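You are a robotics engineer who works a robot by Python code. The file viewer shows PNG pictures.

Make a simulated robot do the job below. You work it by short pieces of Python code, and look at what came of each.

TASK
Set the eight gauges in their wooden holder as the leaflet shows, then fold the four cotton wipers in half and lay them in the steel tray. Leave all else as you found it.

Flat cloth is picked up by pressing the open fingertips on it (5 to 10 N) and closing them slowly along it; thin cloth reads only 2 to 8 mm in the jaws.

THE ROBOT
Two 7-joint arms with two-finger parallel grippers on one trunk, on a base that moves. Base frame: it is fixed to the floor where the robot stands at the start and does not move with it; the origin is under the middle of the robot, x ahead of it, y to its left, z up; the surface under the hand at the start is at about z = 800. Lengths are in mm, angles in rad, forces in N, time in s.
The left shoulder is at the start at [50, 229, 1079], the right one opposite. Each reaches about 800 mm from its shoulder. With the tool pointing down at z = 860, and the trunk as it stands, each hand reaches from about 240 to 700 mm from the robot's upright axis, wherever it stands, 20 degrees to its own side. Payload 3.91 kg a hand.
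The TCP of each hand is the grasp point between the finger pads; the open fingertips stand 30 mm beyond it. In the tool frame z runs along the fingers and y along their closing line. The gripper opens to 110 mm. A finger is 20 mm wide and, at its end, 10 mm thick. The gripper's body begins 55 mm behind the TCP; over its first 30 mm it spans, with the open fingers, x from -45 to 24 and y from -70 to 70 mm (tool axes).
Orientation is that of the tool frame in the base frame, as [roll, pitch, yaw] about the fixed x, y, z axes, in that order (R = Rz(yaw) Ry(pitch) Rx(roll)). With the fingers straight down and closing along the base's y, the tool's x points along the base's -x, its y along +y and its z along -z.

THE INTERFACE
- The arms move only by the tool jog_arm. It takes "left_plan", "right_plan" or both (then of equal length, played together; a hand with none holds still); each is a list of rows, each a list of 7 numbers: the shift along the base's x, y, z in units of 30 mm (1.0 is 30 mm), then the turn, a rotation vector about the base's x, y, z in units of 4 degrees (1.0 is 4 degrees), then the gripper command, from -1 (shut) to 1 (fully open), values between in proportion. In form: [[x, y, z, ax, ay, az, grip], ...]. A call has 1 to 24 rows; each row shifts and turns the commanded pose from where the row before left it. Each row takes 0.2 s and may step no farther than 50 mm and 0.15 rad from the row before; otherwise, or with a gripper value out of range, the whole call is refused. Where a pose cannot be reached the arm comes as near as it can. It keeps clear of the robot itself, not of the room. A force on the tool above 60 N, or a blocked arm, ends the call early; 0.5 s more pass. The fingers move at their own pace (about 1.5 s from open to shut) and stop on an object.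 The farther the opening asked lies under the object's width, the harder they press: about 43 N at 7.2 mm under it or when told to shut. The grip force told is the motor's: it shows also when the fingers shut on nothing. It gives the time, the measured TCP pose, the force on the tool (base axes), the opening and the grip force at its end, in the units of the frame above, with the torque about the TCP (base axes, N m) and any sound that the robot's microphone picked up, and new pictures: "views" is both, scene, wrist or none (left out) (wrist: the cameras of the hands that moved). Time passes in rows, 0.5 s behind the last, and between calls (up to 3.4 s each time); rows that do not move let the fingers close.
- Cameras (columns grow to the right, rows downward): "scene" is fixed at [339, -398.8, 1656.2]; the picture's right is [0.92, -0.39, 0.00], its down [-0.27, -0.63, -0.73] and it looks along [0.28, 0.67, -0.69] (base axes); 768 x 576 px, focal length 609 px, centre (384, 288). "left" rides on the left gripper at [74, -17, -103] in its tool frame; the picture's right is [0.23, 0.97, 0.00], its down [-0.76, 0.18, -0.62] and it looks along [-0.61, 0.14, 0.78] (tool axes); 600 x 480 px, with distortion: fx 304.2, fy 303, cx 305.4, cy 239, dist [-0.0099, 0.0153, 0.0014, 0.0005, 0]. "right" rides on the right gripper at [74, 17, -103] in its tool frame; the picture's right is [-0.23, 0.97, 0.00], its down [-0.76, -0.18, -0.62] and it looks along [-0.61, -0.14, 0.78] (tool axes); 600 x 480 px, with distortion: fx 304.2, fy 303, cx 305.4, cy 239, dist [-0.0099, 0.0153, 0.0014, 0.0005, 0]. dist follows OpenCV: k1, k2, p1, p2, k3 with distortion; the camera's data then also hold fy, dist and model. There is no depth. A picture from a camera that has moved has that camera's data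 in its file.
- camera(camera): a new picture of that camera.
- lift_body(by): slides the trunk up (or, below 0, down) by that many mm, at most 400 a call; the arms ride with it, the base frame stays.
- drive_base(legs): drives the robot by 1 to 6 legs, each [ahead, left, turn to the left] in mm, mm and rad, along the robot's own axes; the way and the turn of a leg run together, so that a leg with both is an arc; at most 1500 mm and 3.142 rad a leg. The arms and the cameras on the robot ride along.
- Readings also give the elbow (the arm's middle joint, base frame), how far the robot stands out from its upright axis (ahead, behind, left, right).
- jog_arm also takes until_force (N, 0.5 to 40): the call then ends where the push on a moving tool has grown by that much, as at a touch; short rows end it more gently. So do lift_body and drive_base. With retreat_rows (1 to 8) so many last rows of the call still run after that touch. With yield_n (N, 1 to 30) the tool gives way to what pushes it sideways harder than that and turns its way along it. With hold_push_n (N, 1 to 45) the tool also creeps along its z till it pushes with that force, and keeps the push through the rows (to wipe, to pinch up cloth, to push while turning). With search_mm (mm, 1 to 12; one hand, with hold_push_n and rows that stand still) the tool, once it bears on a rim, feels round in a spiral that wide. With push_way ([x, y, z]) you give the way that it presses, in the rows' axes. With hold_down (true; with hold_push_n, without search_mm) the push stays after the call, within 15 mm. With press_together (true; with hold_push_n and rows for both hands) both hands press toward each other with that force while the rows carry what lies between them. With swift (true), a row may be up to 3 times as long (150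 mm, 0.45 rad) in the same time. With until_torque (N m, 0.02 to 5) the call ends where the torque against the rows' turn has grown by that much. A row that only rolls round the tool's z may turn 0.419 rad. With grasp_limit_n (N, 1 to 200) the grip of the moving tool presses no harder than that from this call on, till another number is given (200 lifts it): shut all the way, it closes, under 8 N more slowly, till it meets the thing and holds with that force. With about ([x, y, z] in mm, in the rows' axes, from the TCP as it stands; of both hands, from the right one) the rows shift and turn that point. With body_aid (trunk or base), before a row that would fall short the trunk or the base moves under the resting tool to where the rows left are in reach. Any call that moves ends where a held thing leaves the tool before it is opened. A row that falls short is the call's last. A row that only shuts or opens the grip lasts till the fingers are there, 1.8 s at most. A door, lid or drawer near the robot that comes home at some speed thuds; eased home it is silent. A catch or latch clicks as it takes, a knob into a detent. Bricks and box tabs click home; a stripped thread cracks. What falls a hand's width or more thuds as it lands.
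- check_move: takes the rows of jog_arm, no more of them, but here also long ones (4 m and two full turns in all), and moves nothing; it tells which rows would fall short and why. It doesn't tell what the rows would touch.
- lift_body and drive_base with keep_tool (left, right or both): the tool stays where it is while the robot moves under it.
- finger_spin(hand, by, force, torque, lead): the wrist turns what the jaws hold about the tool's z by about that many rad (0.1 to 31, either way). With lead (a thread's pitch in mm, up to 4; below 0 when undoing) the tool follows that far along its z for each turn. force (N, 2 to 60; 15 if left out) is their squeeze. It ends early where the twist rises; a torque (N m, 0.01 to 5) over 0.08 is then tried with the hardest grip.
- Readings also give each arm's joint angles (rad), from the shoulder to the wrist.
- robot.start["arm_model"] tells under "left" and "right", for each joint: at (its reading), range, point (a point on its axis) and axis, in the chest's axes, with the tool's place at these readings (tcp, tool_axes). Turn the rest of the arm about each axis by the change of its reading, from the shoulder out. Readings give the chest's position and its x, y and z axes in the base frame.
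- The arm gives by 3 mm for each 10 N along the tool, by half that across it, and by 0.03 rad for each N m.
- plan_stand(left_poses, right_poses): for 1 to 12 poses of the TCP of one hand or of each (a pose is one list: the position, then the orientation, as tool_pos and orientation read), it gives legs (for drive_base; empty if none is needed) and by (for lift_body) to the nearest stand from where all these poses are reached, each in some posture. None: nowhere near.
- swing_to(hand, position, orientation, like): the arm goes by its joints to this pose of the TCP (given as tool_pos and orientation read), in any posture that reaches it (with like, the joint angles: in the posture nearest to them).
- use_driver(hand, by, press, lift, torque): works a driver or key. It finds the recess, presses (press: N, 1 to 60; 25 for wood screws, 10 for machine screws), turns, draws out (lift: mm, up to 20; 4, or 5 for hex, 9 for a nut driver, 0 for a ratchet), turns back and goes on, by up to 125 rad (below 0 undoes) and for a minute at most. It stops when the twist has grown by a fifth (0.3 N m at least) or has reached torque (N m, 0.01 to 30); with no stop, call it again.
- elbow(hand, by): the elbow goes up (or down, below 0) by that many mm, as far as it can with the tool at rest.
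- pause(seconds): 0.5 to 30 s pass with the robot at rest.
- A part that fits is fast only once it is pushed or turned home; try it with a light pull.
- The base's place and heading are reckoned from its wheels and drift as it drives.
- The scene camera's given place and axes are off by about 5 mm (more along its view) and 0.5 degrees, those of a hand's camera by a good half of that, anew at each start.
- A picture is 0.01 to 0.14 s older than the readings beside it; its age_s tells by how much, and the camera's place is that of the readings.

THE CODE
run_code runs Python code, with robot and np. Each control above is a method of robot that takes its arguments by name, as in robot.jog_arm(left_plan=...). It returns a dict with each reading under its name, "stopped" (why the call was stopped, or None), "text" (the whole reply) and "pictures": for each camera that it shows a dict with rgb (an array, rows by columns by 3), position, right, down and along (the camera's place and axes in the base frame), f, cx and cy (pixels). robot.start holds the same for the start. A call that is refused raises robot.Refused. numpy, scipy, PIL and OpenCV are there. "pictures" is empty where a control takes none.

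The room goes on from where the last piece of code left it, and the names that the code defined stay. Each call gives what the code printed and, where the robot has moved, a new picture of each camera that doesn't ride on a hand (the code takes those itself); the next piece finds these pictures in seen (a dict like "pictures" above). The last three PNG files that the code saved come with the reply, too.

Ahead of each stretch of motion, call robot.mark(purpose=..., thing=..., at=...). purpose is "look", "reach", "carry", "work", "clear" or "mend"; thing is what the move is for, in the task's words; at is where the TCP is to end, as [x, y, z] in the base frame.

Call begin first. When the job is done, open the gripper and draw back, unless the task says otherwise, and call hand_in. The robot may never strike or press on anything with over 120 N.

Request:
begin()

```text
The code runs in /workdir/runs/start0.
time: 0.0
left_tool_pos: [339.7, 465.2, 1066.7]
left_orientation: [-3.138, 0.007, 3.14]
left_force: [0.0, 0.0, 0.0]
left_ft_torque: [0.0, 0.0, 0.0]
left_grip_width: 109.9
left_grasp_force: 0.1
left_joint angles: [0.185, 1.934, 0.093, 1.789, 1.991, -1.751, 0.239]
left_elbow: [49.0, 518.0, 1192.9]
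right_tool_pos: [455.1, 73.8, 1033.8]
right_orientation: [3.136, 0.0, -3.136]
right_force: [0.0, 0.0, 0.0]
right_ft_torque: [0.0, 0.0, 0.0]
right_grip_width: 109.9
right_grasp_force: 0.1
right_joint angles: [1.88, -0.021, -1.522, 1.203, 1.85, -1.712, 1.248]
right_elbow: [344.1, -202.1, 1174.1]
trunk travel left (down, up): [-299.0, 204.0]
robot x, y, heading: [-0.1, -1.3, -0.002]
stands out: [500.0, 300.0, 580.0, 300.0]
chest position: [0.1, -0.1, 1079.5]
chest axes: [[1.0, 0.0, 0.0], [0.0, 1.0, 0.0], [0.0, 0.0, 1.0]]
at 0 s; pictures: scene
```

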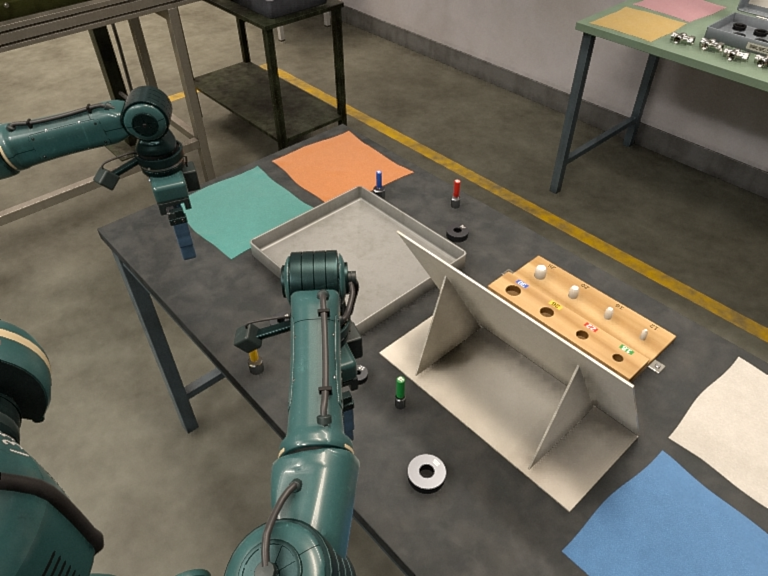

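```python
from PIL import Image
import cv2, json
print(robot.start.keys())
print(json.dumps(robot.start['arm_model'],default=str))
pics={}
for c in ['scene','left','right']:
    r=robot.camera(camera=c)
    p=r['pictures'][c]
    pics[c]=p
    print(c,{k:v for k,v in p.items() if k!='rgb'})
    im=Image.fromarray(p['rgb'])
    im.resize((im.width*2,im.height*2),Image.LANCZOS).save(f'{c}0.png')
print(r['text'])
```

```text
dict_keys(['stopped', 'text', 'time', 'left_tool_pos', 'left_orientation', 'left_force', 'left_ft_torque', 'left_grip_width', 'left_grasp_force', 'left_joint angles', 'left_elbow', 'right_tool_pos', 'right_orientation', 'right_force', 'right_ft_torque', 'right_grip_width', 'right_grasp_force', 'right_joint angles', 'right_elbow', 'trunk travel left (down, up)', 'robot x, y, heading', 'stands out', 'chest position', 'chest axes', 'pictures', 'arm_model'])
{"left": {"at": [0.18588, 1.9333, 0.09198, 1.78879, 1.99055, -1.75091, 0.23911], "range": [[-1.15192, 2.96706], [-0.40143, 2.56563], [-2.56563, 2.56563], [0.03491, 2.51327], [-2.86234, 2.86234], [-2.00713, 2.00713], [-3.00197, 3.00197]], "point": [[50.0, 164.6, 0.0], [50.0, 229.0, 0.0], [43.9, 316.0, 32.4], [48.9, 518.2, 113.4], [143.4, 513.9, 139.3], [338.1, 466.1, 177.4], [338.4, 465.9, 122.4]], "axis": [[0.0, -1.0, 0.0], [0.9828, 0.0, 0.1848], [0.0655, -0.935, -0.3485], [0.2623, 0.3531, -0.898], [-0.9541, 0.234, -0.1867], [-0.2386, -0.9711, 0.0022], [-0.007, 0.004, 1.0]], "slides": [false, false, false, false, false, false, false], "tcp": [339.4, 465.4, -12.6], "tool_axes": [[-1.0, 0.0017, -0.007], [0.0017, 1.0, -0.004], [0.007, -0.004, -1.0]]}, "right": {"at": [1.88042, -0.02147, -1.52263, 1.20306, 1.84987, -1.71269, 1.24826], "range": [[-1.15192, 2.96706], [-0.40143, 2.56563], [-2.56563, 2.56563],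 [0.03491, 2.51327], [-2.86234, 2.86234], [-2.00713, 2.00713], [-3.00197, 3.00197]], "point": [[50.0, -164.6, 0.0], [50.0, -229.0, 0.0], [138.6, -227.0, 28.3], [344.5, -202.4, 95.2], [392.2, -118.9, 114.7], [455.3, 72.7, 144.5], [455.3, 73.0, 89.5]], "axis": [[0.0, -1.0, 0.0], [0.3047, 0.0, -0.9524], [0.9522, 0.0215, 0.3047], [-0.3034, -0.0482, 0.9516], [0.3094, 0.9396, 0.1463], [0.9499, -0.3125, -0.0024], [-0.0007, 0.0054, -1.0]], "slides": [false, false, false, false, false, false, false], "tcp": [455.2, 73.8, -45.5], "tool_axes": [[-1.0, -0.0047, 0.0007], [-0.0047, 1.0, 0.0054], [-0.0007, 0.0054, -1.0]]}}
scene {'position': array([ 339. , -398.8, 1656.2]), 'right': array([ 0.9222, -0.3867,  0.    ]), 'down': array([-0.2657, -0.6337, -0.7265]), 'along': array([ 0.2809,  0.67  , -0.6872]), 'f': 608.7, 'cx': 384.0, 'cy': 288.0, 'age_s': 0.047}
left {'position': array([ 265.4,  449. , 1168.5]), 'right': array([-0.2246,  0.9744, -0.0059]), 'down': array([0.7576, 0.1784, 0.628 ]), 'along': array([ 0.6129,  0.1366, -0.7783]), 'f': 304.2, 'cx': 305.4, 'cy': 239.0, 'fy': 303.0, 'dist': array([-0.0099,  0.0153,  0.0014,  0.0005,  0.    ]), 'model': 'radial', 'age_s': 0.031}
right {'position': array([ 382.1,   90.5, 1136.4]), 'right': array([0.2234, 0.9747, 0.005 ]), 'down': array([ 0.7625, -0.178 ,  0.6221]), 'along': array([ 0.6072, -0.1352, -0.7829]), 'f': 304.2, 'cx': 305.4, 'cy': 239.0, 'fy': 303.0, 'dist': array([-0.0099,  0.0153,  0.0014,  0.0005,  0.    ]), 'model': 'radial', 'age_s': 0.037}
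taken
at 0 s; pictures: scene0.png, left0.png, right0.png
```

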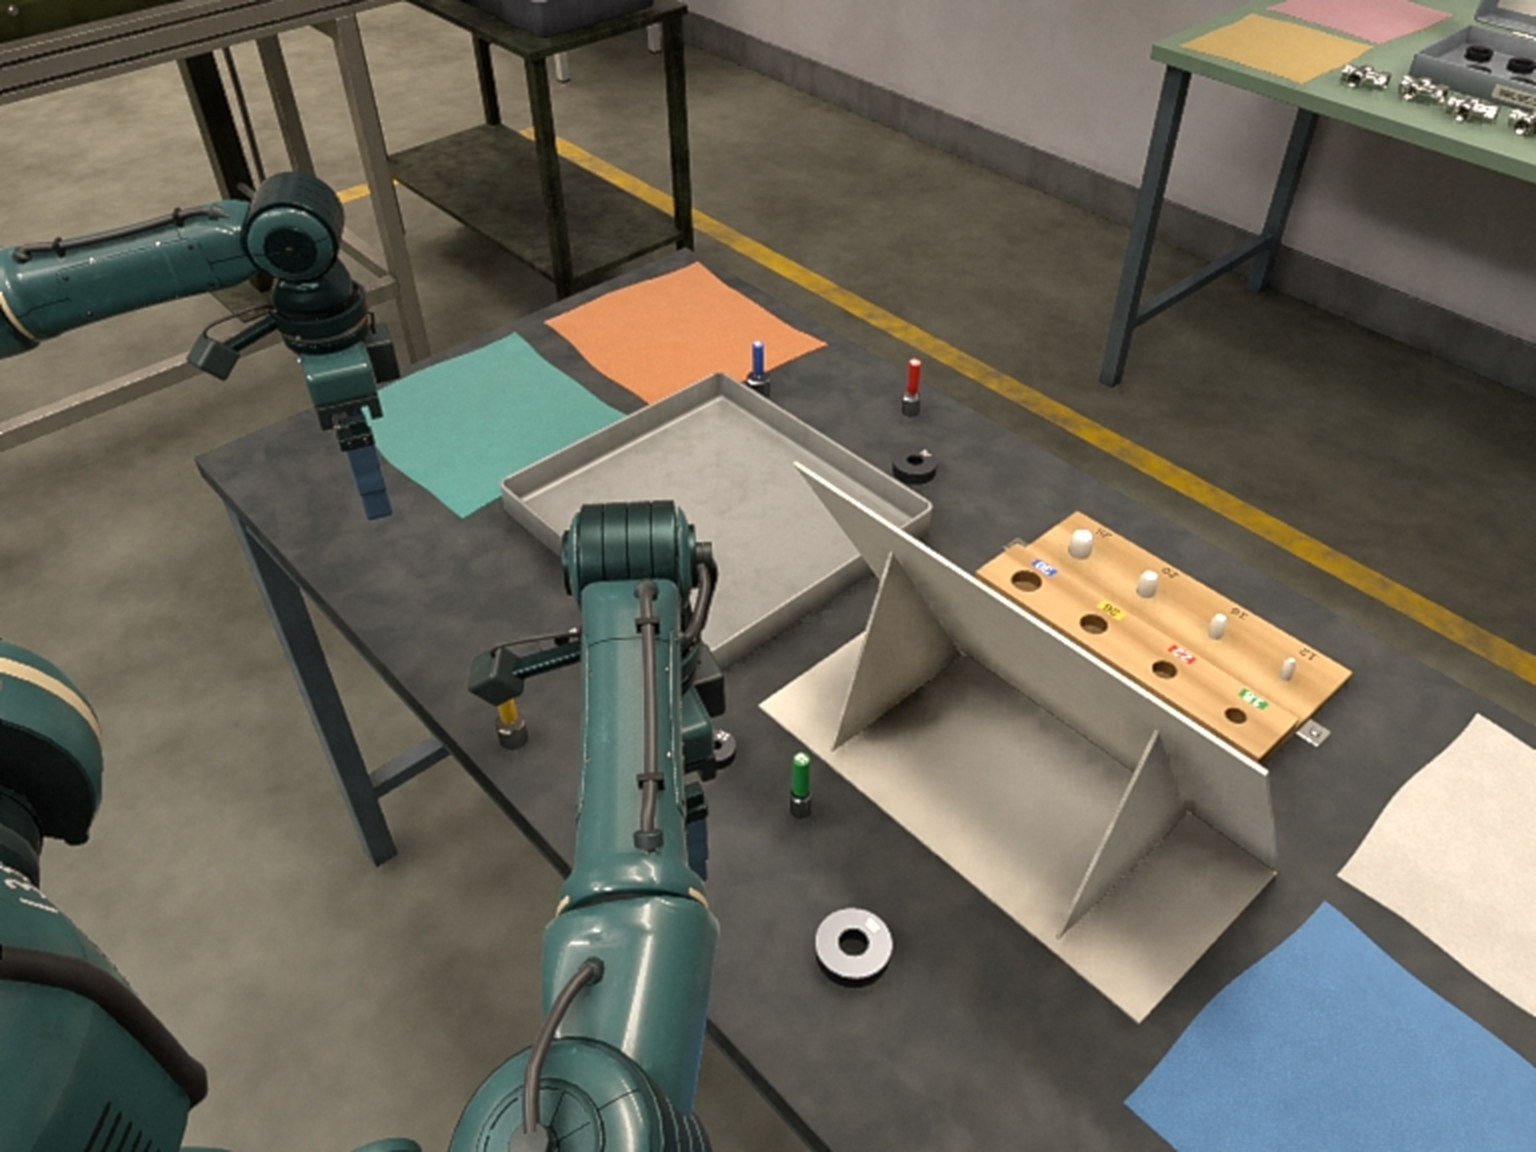

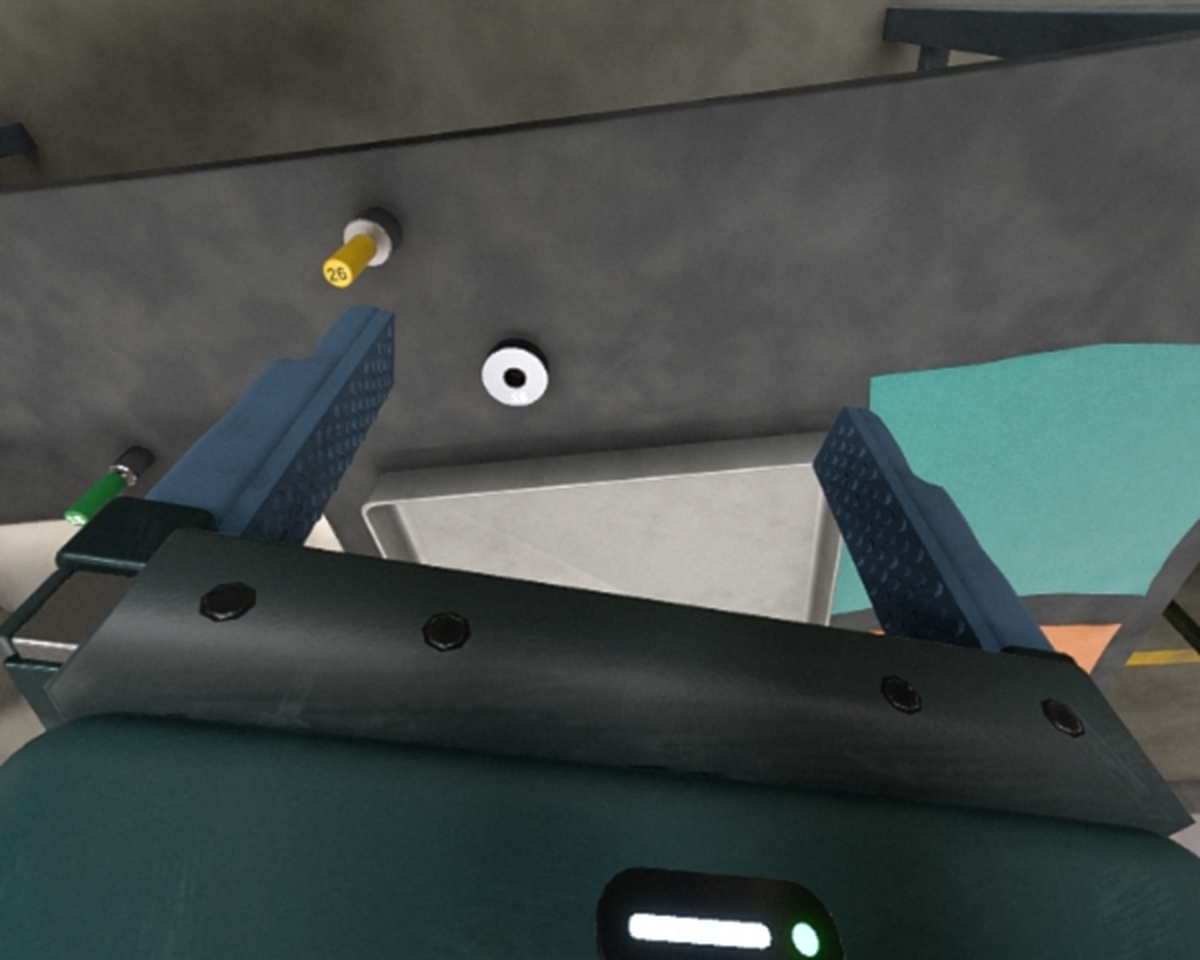

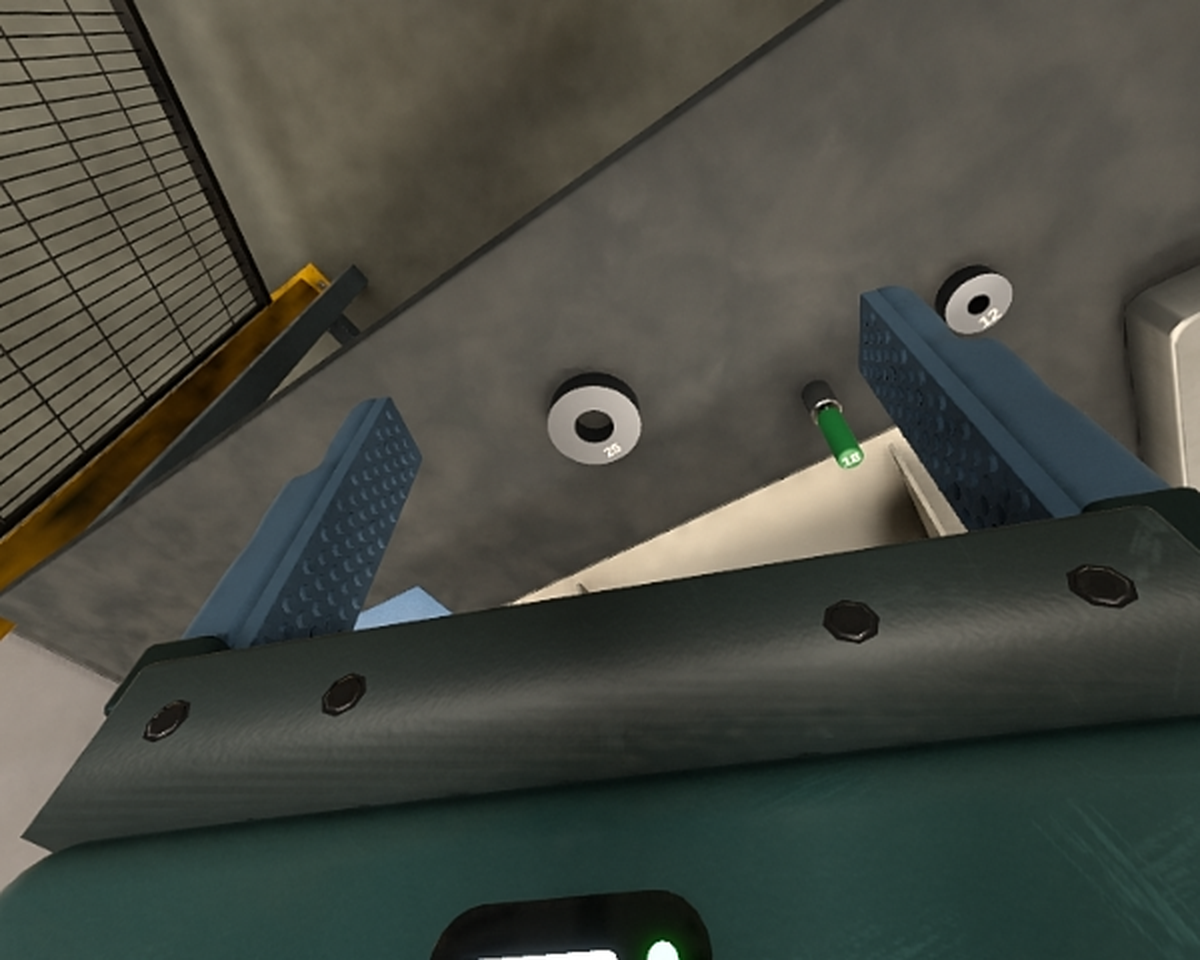

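```python
from scipy.spatial.transform import Rotation as Rot
np.set_printoptions(precision=1,suppress=True)
def ray(p,u,v):
    if 'dist' in p:
        K=np.array([[p['f'],0,p['cx']],[0,p['fy'],p['cy']],[0,0,1.]])
        x,y=cv2.undistortPoints(np.array([[[u,v]]],float),K,np.array(p['dist'],float))[0,0]
    else:
        x,y=(u-p['cx'])/p['f'],(v-p['cy'])/p['f']
    d=np.array(p['along'])+x*np.array(p['right'])+y*np.array(p['down'])
    return np.array(p['position'],float),d/np.linalg.norm(d)
def onz(p,u,v,z):
    o,d=ray(p,u,v); return o+d*(z-o[2])/d[2]
def proj(p,X):
    X=np.atleast_2d(np.array(X,float))-np.array(p['position'])
    c=np.stack([X@p['right'],X@p['down'],X@p['along']],1)
    x=c[:,0]/c[:,2];y=c[:,1]/c[:,2]
    if 'dist' in p:
        k1,k2,p1,p2,k3=p['dist'];r2=x*x+y*y
        g=1+k1*r2+k2*r2*r2+k3*r2**3
        xd=x*g+2*p1*x*y+p2*(r2+2*x*x);yd=y*g+p1*(r2+2*y*y)+2*p2*x*y
        return np.stack([p['f']*xd+p['cx'],p['fy']*yd+p['cy']],1)
    return np.stack([p['f']*x+p['cx'],p['f']*y+p['cy']],1)
def tri(*obs):
    A=np.zeros((3,3));b=np.zeros(3);rs=[]
    for p,u,v in obs:
        o,d=ray(p,u,v);M=np.eye(3)-np.outer(d,d);A+=M;b+=M@o;rs.append((o,M))
    X=np.linalg.solve(A,b)
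    return X,[round(float(np.linalg.norm(M@(X-o))),1) for o,M in rs]
def crop(p,box,s,name):
    im=Image.fromarray(p['rgb']).crop(box)
    im.resize((int(im.width*s),int(im.height*s)),Image.BICUBIC).save(name)
S=pics['scene'];L=pics['left'];R=pics['right']
print('ring25',tri((S,426.5,471),(R,297,212.5)))
print('green top',tri((S,400.5,380),(R,425,229),(L,38,259)))
print('ring12',tri((S,358,372),(R,489,152),(L,257.5,188.5)))
for n,(u,v) in dict(tabNL=(98,230),tabFL=(343,124),tabFar=(768,365),tabNear=(415,576),
  standNL=(380,353),standNR=(570,511),standFR=(638,437),
  blueA=(663,452),blueB=(563,551),whiteA=(739,357),whiteB=(669,438),
  teal1=(257,166),teal2=(231,258),teal3=(313,207),or1=(272,161),or2=(349,131),or3=(413,172),
  ringA=(457,235),redbase=(455,205),bluebase=(379,195),yelbase=(256,369),greenbase=(400,405)).items():
    print(n,onz(S,u,v,800))
crop(S,(470,230,700,400),6,'c1.png')
crop(S,(340,150,500,270),8,'c2.png')
crop(S,(230,280,460,510),5,'c3.png')
```

```text
ring25 (array([592.7,  30.7, 800.7]), [3.3, 3.3])
green top (array([604.4, 167. , 871.7]), [9.1, 7.5, 6.1])
ring12 (array([638.7, 403.5, 582.2]), [24.7, 48.8, 26.6])
tabNL [162.9 864.9 800. ]
tabFL [ 844.9 1111.3  800. ]
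tabFar [1250.1  -18.7  800. ]
tabNear [ 506.9 -107.7  800. ]
standNL [614.9 278.4 800. ]
standNR [ 756.9 -111.7  800. ]
standFR [933.5 -48.9 800. ]
blueA [951.9 -86.5 800. ]
blueB [ 713.  -157.2  800. ]
whiteA [1216.4   15.8  800. ]
whiteB [978.7 -69.9 800. ]
teal1 [563.1 988.7 800. ]
teal2 [420.8 650.7 800. ]
teal3 [641.6 760.3 800. ]
or1 [605.4 997.3 800. ]
or2 [ 846.8 1067.   800. ]
or3 [924.8 806.3 800. ]
ringA [908.  532.7 800. ]
redbase [957.3 636.7 800. ]
bluebase [805.5 745.4 800. ]
yelbase [395.4 329.7 800. ]
greenbase [602.1 158.3 800. ]
at 0 s; pictures: c1.png, c2.png, c3.png
```

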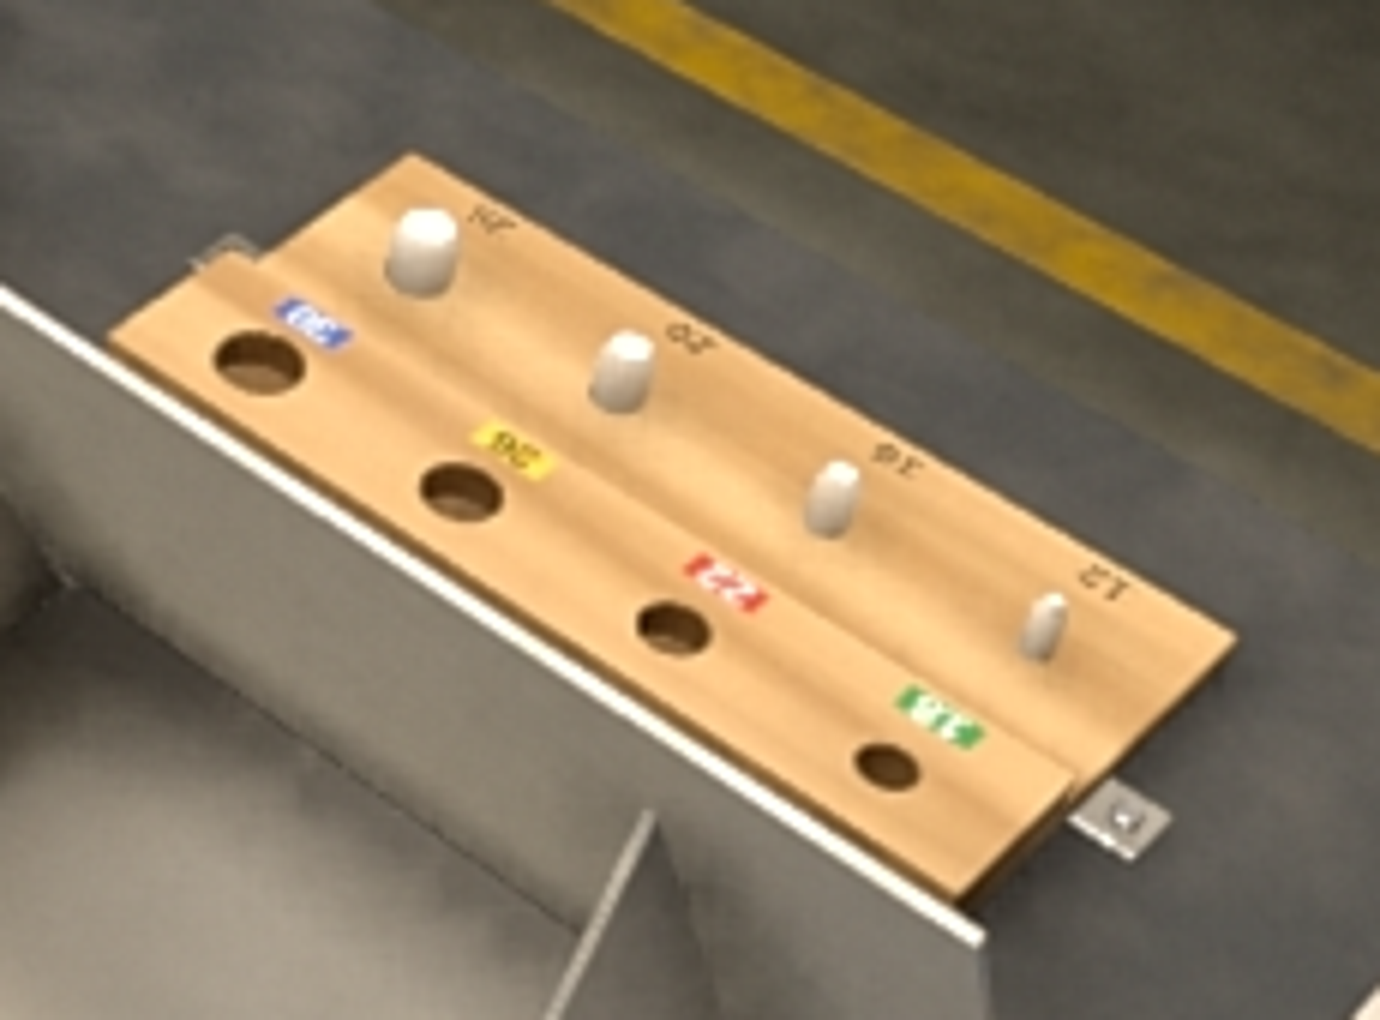

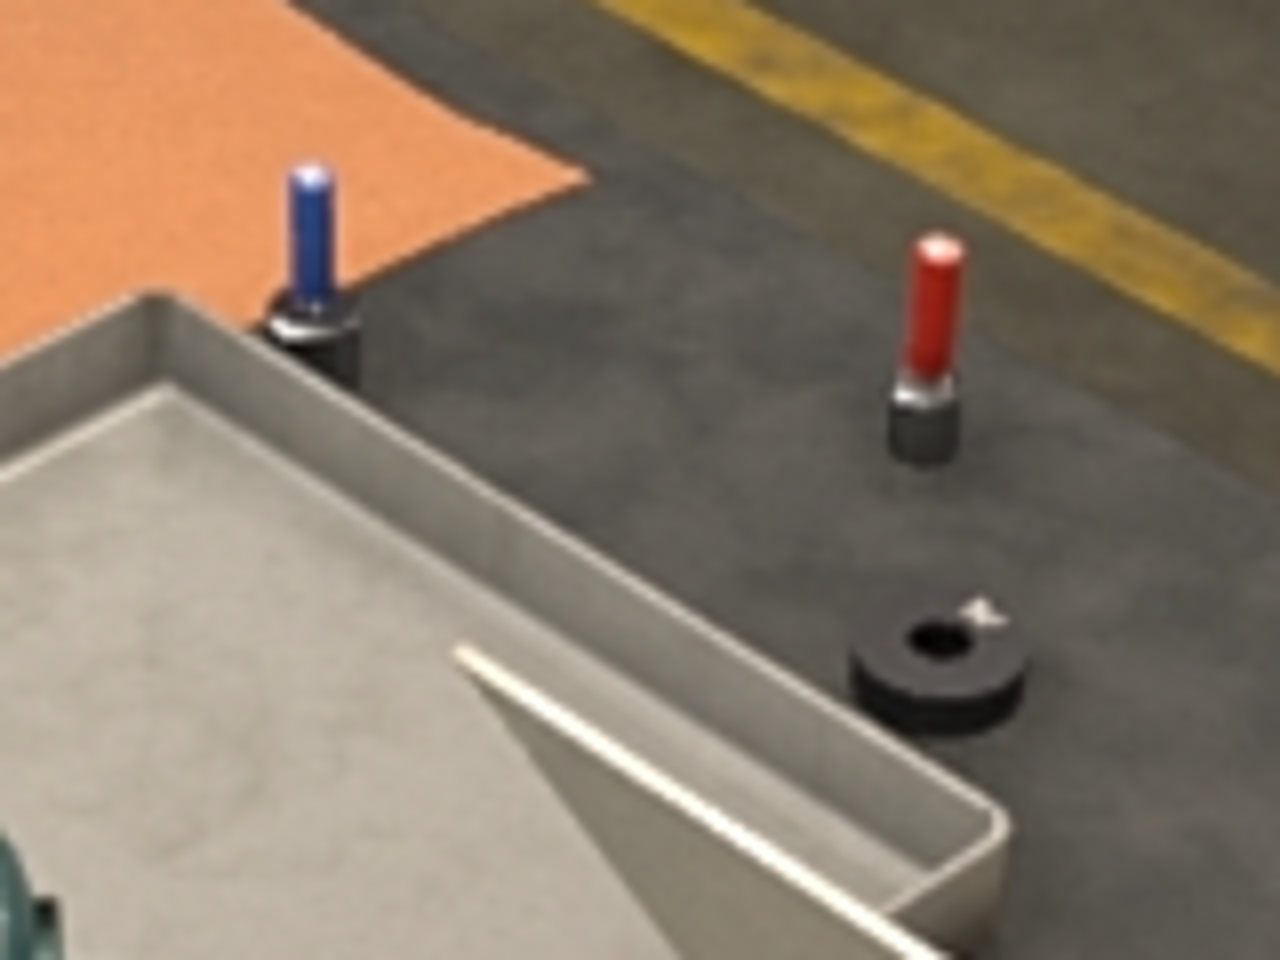

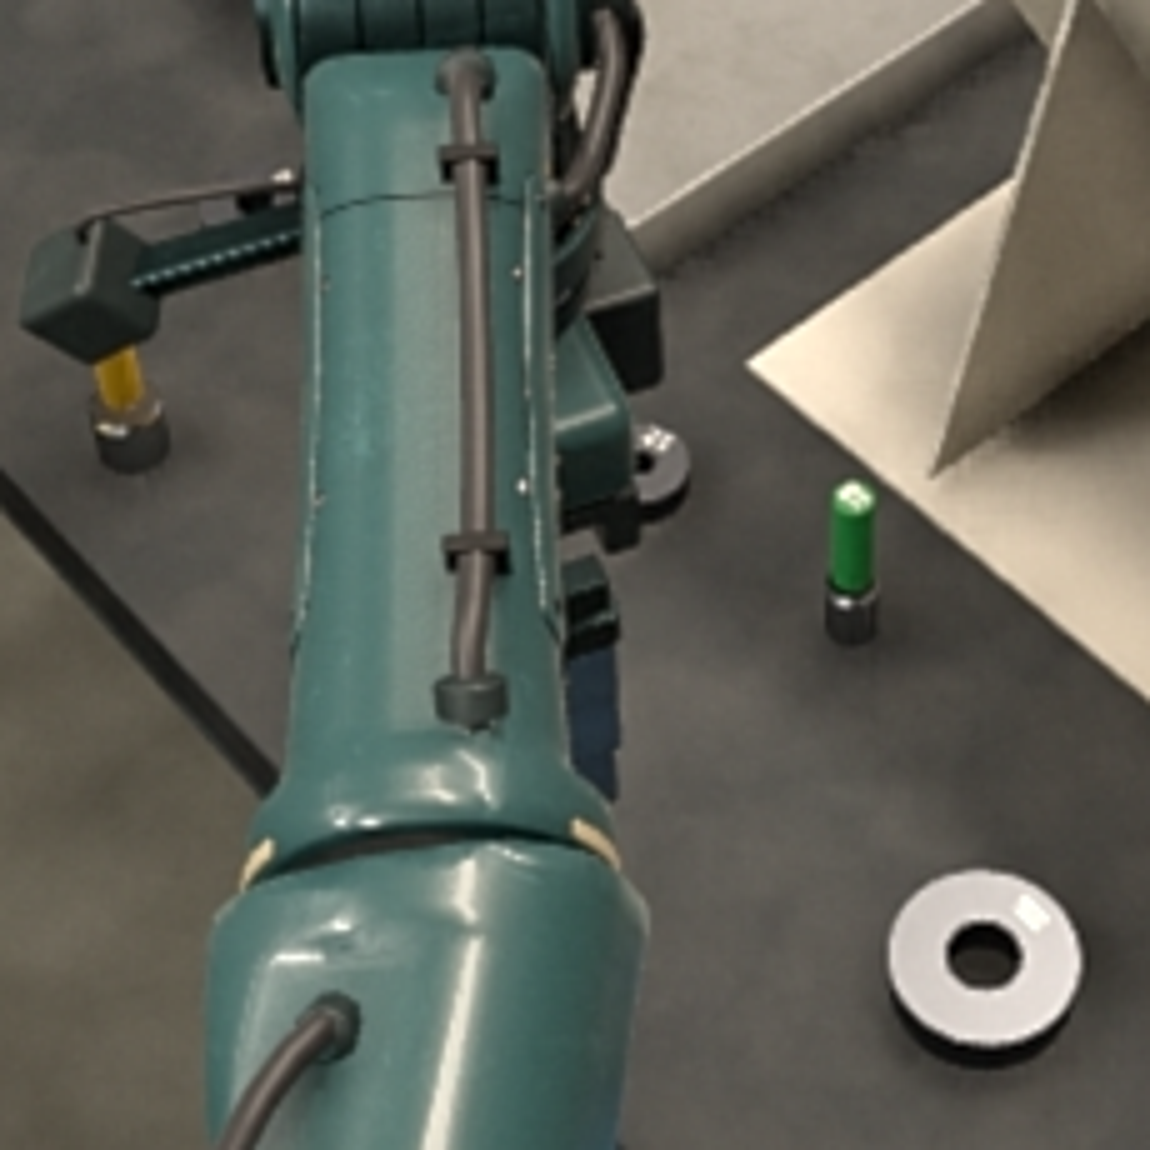

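```python
th=np.radians(19.6)
def T(X):
    X=np.array(X,float); c,s=np.cos(th),np.sin(th)
    o=X.copy(); o[...,0]=c*X[...,0]+s*X[...,1]; o[...,1]=-s*X[...,0]+c*X[...,1]; return o
def Ti(X):
    X=np.array(X,float); c,s=np.cos(th),np.sin(th)
    o=X.copy(); o[...,0]=c*X[...,0]-s*X[...,1]; o[...,1]=s*X[...,0]+c*X[...,1]; return o
def topview(p,z,u0,u1,v0,v1,res,grid=None,frame=Ti):
    # picture: up = +u, left = +v
    us=np.arange(u1,u0,-res);vs=np.arange(v1,v0,-res)
    U,V=np.meshgrid(us,vs,indexing='ij')
    X=frame(np.stack([U,V,np.full_like(U,z,dtype=float)],-1).reshape(-1,3).astype(float))
    uv=proj(p,X)
    dep=(X-p['position'])@p['along']
    rr=np.hypot((X-p['position'])@p['right'],(X-p['position'])@p['down'])/np.maximum(dep,1e-6)
    uv[(dep<=0)|(rr>1.5)]=-10
    uv=uv.reshape(U.shape+(2,)).astype(np.float32)
    im=cv2.remap(p['rgb'],uv[...,0],uv[...,1],cv2.INTER_CUBIC)
    if grid:
        for u in np.arange(np.ceil(u0/grid)*grid,u1,grid):
            r=int(round((u1-u)/res));ov=im.copy();cv2.line(ov,(0,r),(im.shape[1],r),(0,255,255),1);im=cv2.addWeighted(ov,.35,im,.65,0);cv2.putText(im,str(int(u)),(2,r-2),0,.45,(255,255,0),1)
        for v in np.arange(np.ceil(v0/grid)*grid,v1,grid):
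            c=int(round((v1-v)/res));ov=im.copy();cv2.line(ov,(c,0),(c,im.shape[0]),(0,255,255),1);im=cv2.addWeighted(ov,.35,im,.65,0);cv2.putText(im,str(int(v)),(c+2,12),0,.45,(255,255,0),1)
    return im
Image.fromarray(topview(S,0,-1000,3500,-1500,3500,4,500)).save('c1.png')
Image.fromarray(topview(S,795,300,1300,-700,900,1.2,100)).save('c2.png')
Image.fromarray(topview(R,0,-1500,2500,-3000,1000,4,500)).save('c3.png')
for n,(u,v,z) in dict(legNL=(190,432,0),greenleg1=(555,192,0),greenleg2=(630,145,0),cartleg=(283,150,0),cartleg2=(343,125,0),wall1=(345,25,0),wall2=(720,172,0),conv=(210,178,0)).items():
    print(n,T(onz(S,u,v,z)))
for n,(u,v,z) in dict(fence=(155,135,0),foot=(178,135,0),fence2=(0,262,0),fence3=(133,152,0)).items():
    print(n,T(onz(R,u,v,z)))
print(T(onz(R,0,297,795)),T(onz(R,420,0,795)),T(onz(R,60,340,795)),T(onz(R,8,315,795)))
print(T(onz(L,445,8,0)),T(onz(L,16,68,0)))
```

```text
legNL [463.8 728.1   0. ]
greenleg1 [2412.6  747.9    0. ]
greenleg2 [3061.1  741.9    0. ]
cartleg [1680.7 1931.9    0. ]
cartleg2 [2080.1 1925.4   -0. ]
wall1 [3034.  3057.8    0. ]
wall2 [3160.1  301.     0. ]
conv [1263.4 1957.4    0. ]
fence [ 427.8 -728.7    0. ]
foot [ 474.3 -656.3    0. ]
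fence2 [  448.9 -1889.8     0. ]
fence3 [ 426.9 -853.3    0. ]
[ 448.5 -681.2  795. ] [446.3  43.2 795. ] [ 573.8 -719.9  795. ] [ 480.4 -720.2  795. ]
[479.9 745.7   0. ] [ 483.6 -669.8    0. ]
at 0 s; pictures: c1.png, c2.png, c3.png
```

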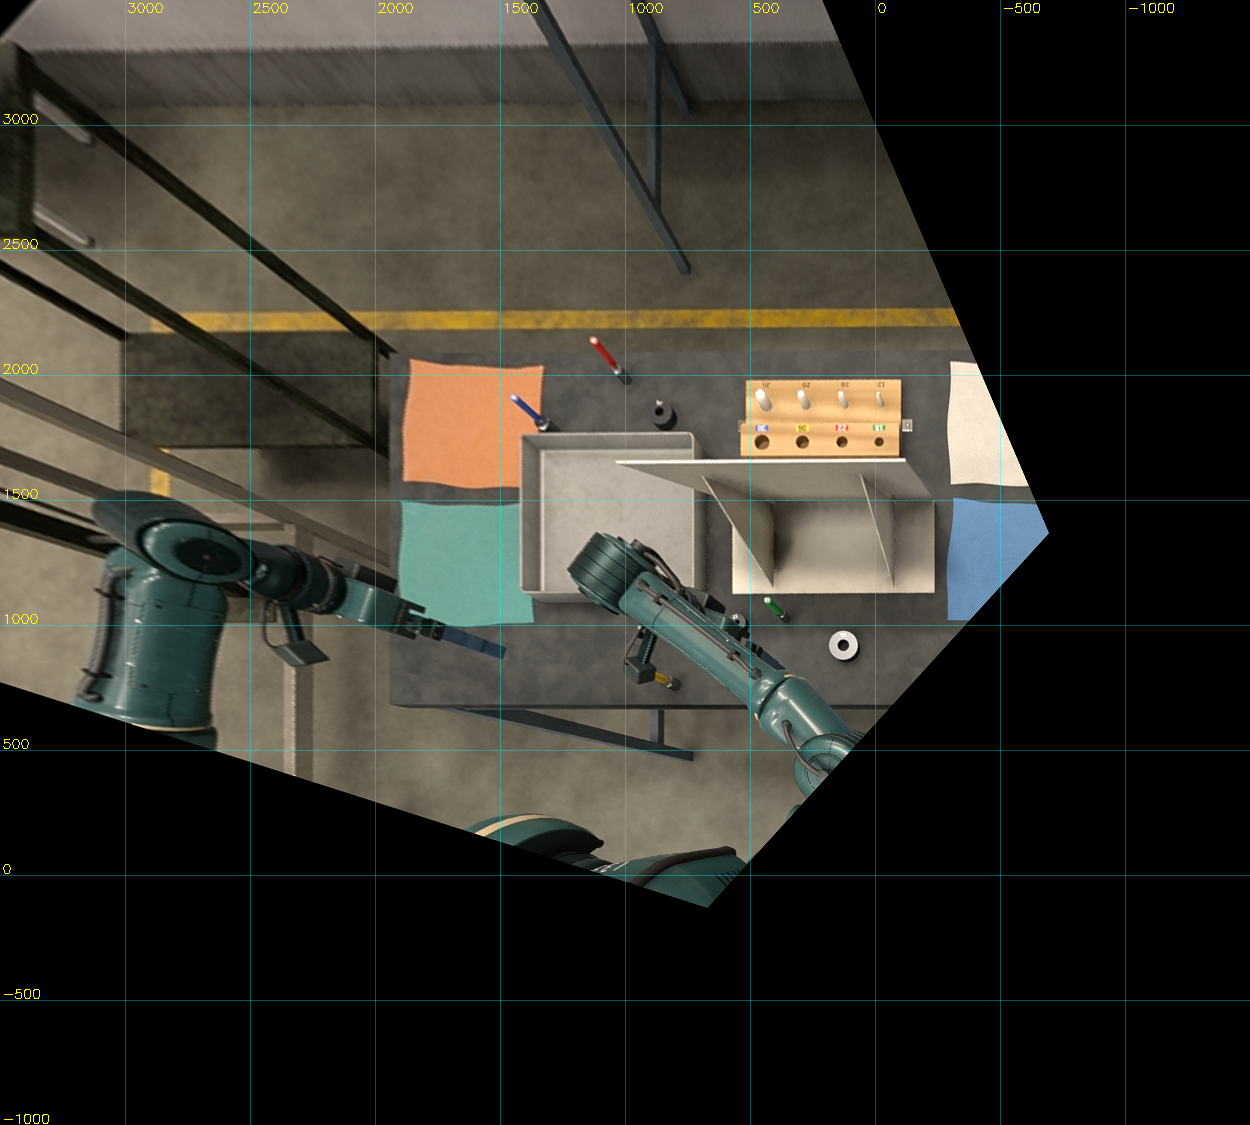

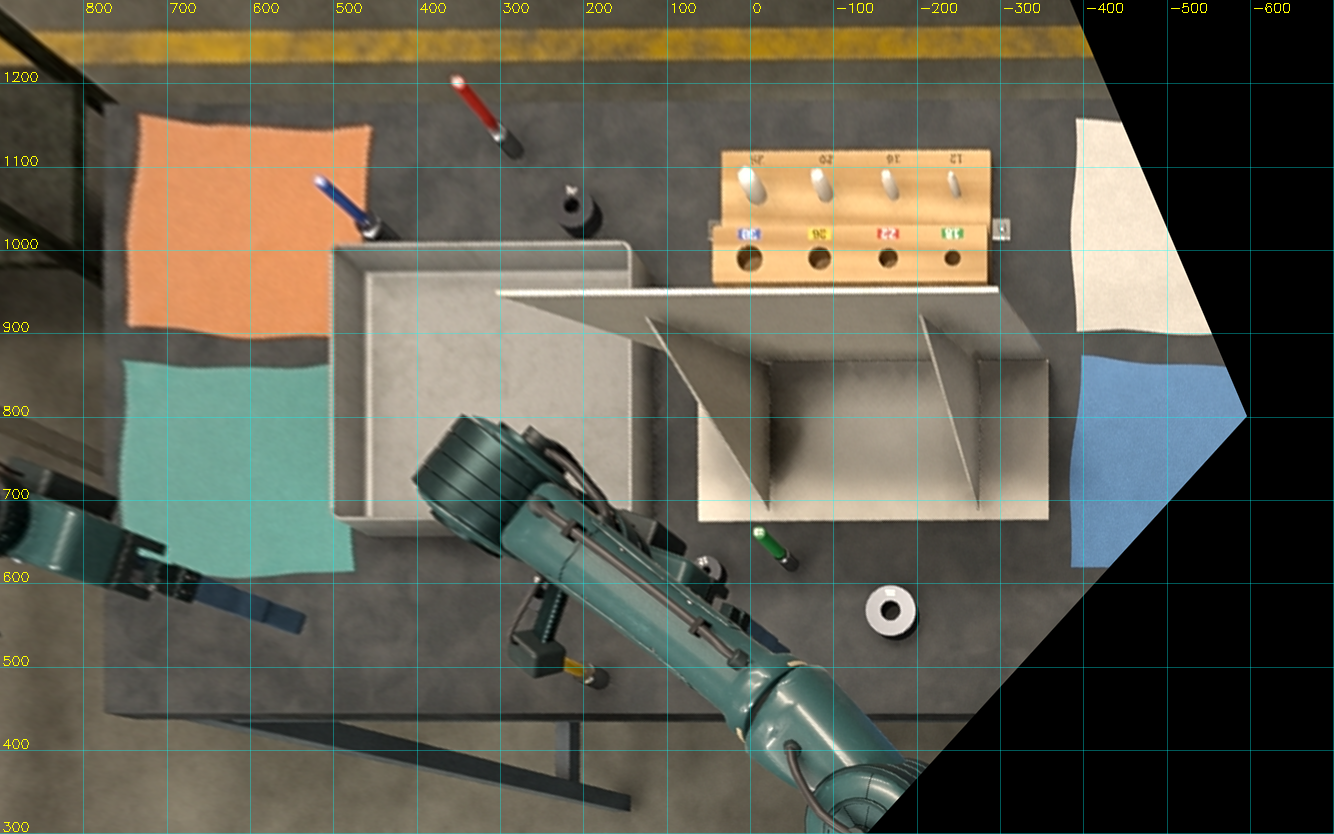

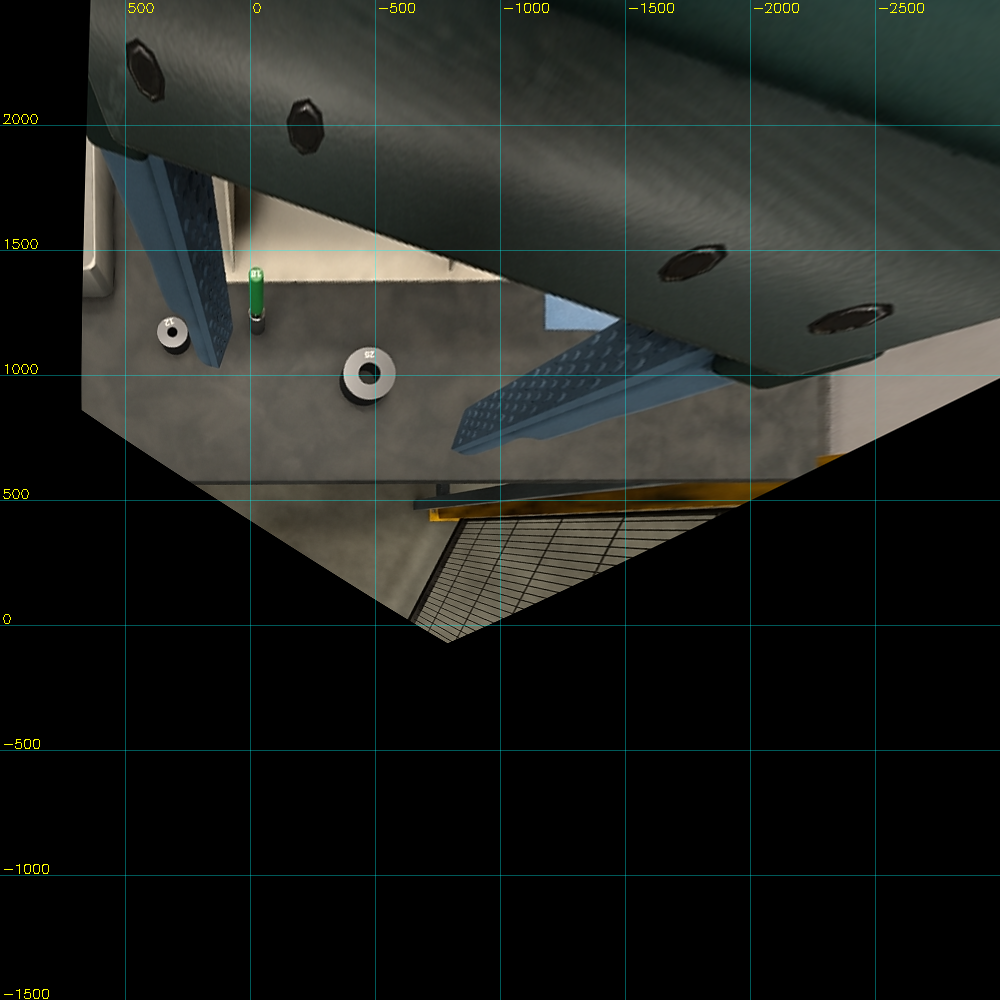

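```python
AM=robot.start['arm_model']
def fk(hand,q):
    m=AM[hand];Rm=np.eye(3);t=np.zeros(3);pts=[];axs=[]
    for i in range(7):
        a=np.array(m['axis'][i]);a=a/np.linalg.norm(a);p=np.array(m['point'][i])
        pts.append(Rm@p+t);axs.append(Rm@a)
        Ri=Rot.from_rotvec(a*(q[i]-m['at'][i])).as_matrix()
        t=Rm@(p-Ri@p)+t;Rm=Rm@Ri
    return Rm@np.array(m['tcp'])+t, Rm@np.array(m['tool_axes']).T, np.array(pts), np.array(axs)
for h in ['left','right']:
    p,Rm,pts,axs=fk(h,robot.start[h+'_joint angles'])
    print(h,p,pts, np.linalg.norm(pts[3]-pts[1]),np.linalg.norm(pts[5]-pts[3]),np.linalg.norm(pts[5]-p))
    p,Rm,pts,axs=fk(h,[0,0,0,0.035,0,0,0]);print(p,pts,np.linalg.norm(pts[5]-pts[1]))
crop(L,(140,90,300,220),8,'c1.png')
crop(R,(260,110,520,250),5,'c2.png')
crop(L,(0,180,220,300),6,'c3.png')
```

```text
left [339.4 465.2 -12.4] [[ 50.  164.6   0. ]
 [ 50.  229.    0. ]
 [ 43.9 316.   32.5]
 [ 49.  518.1 113.6]
 [143.5 513.8 139.5]
 [338.1 465.8 177.6]
 [338.4 465.7 122.6]] 310.640321047934 300.7441609080981 190.00573675289405
[  67.   229.  -800.5] [[  50.   164.6    0. ]
 [  50.   229.     0. ]
 [  50.   229.   -93. ]
 [  70.   229.  -310. ]
 [  53.3  229.  -406.6]
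 [  60.4  229.  -610.6]
 [  62.2  229.  -665.6]] 610.683043295239
right [455.3  73.9 -45.4] [[  50.  -164.6    0. ]
 [  50.  -229.     0. ]
 [ 138.6 -227.    28.3]
 [ 344.5 -202.5   95.1]
 [ 392.3 -119.1  114.6]
 [ 455.5   72.5  144.6]
 [ 455.4   72.9   89.6]] 310.64585747255614 300.6445406524248 190.00321049542828
[  67.2 -229.  -800.4] [[  50.  -164.6    0. ]
 [  50.  -229.     0. ]
 [  50.  -229.   -93. ]
 [  69.9 -229.  -310. ]
 [  53.4 -229.  -406.7]
 [  60.5 -229.1 -610.5]
 [  62.5 -229.1 -665.5]] 610.5917249707812
at 0 s; pictures: c1.png, c2.png, c3.png
```

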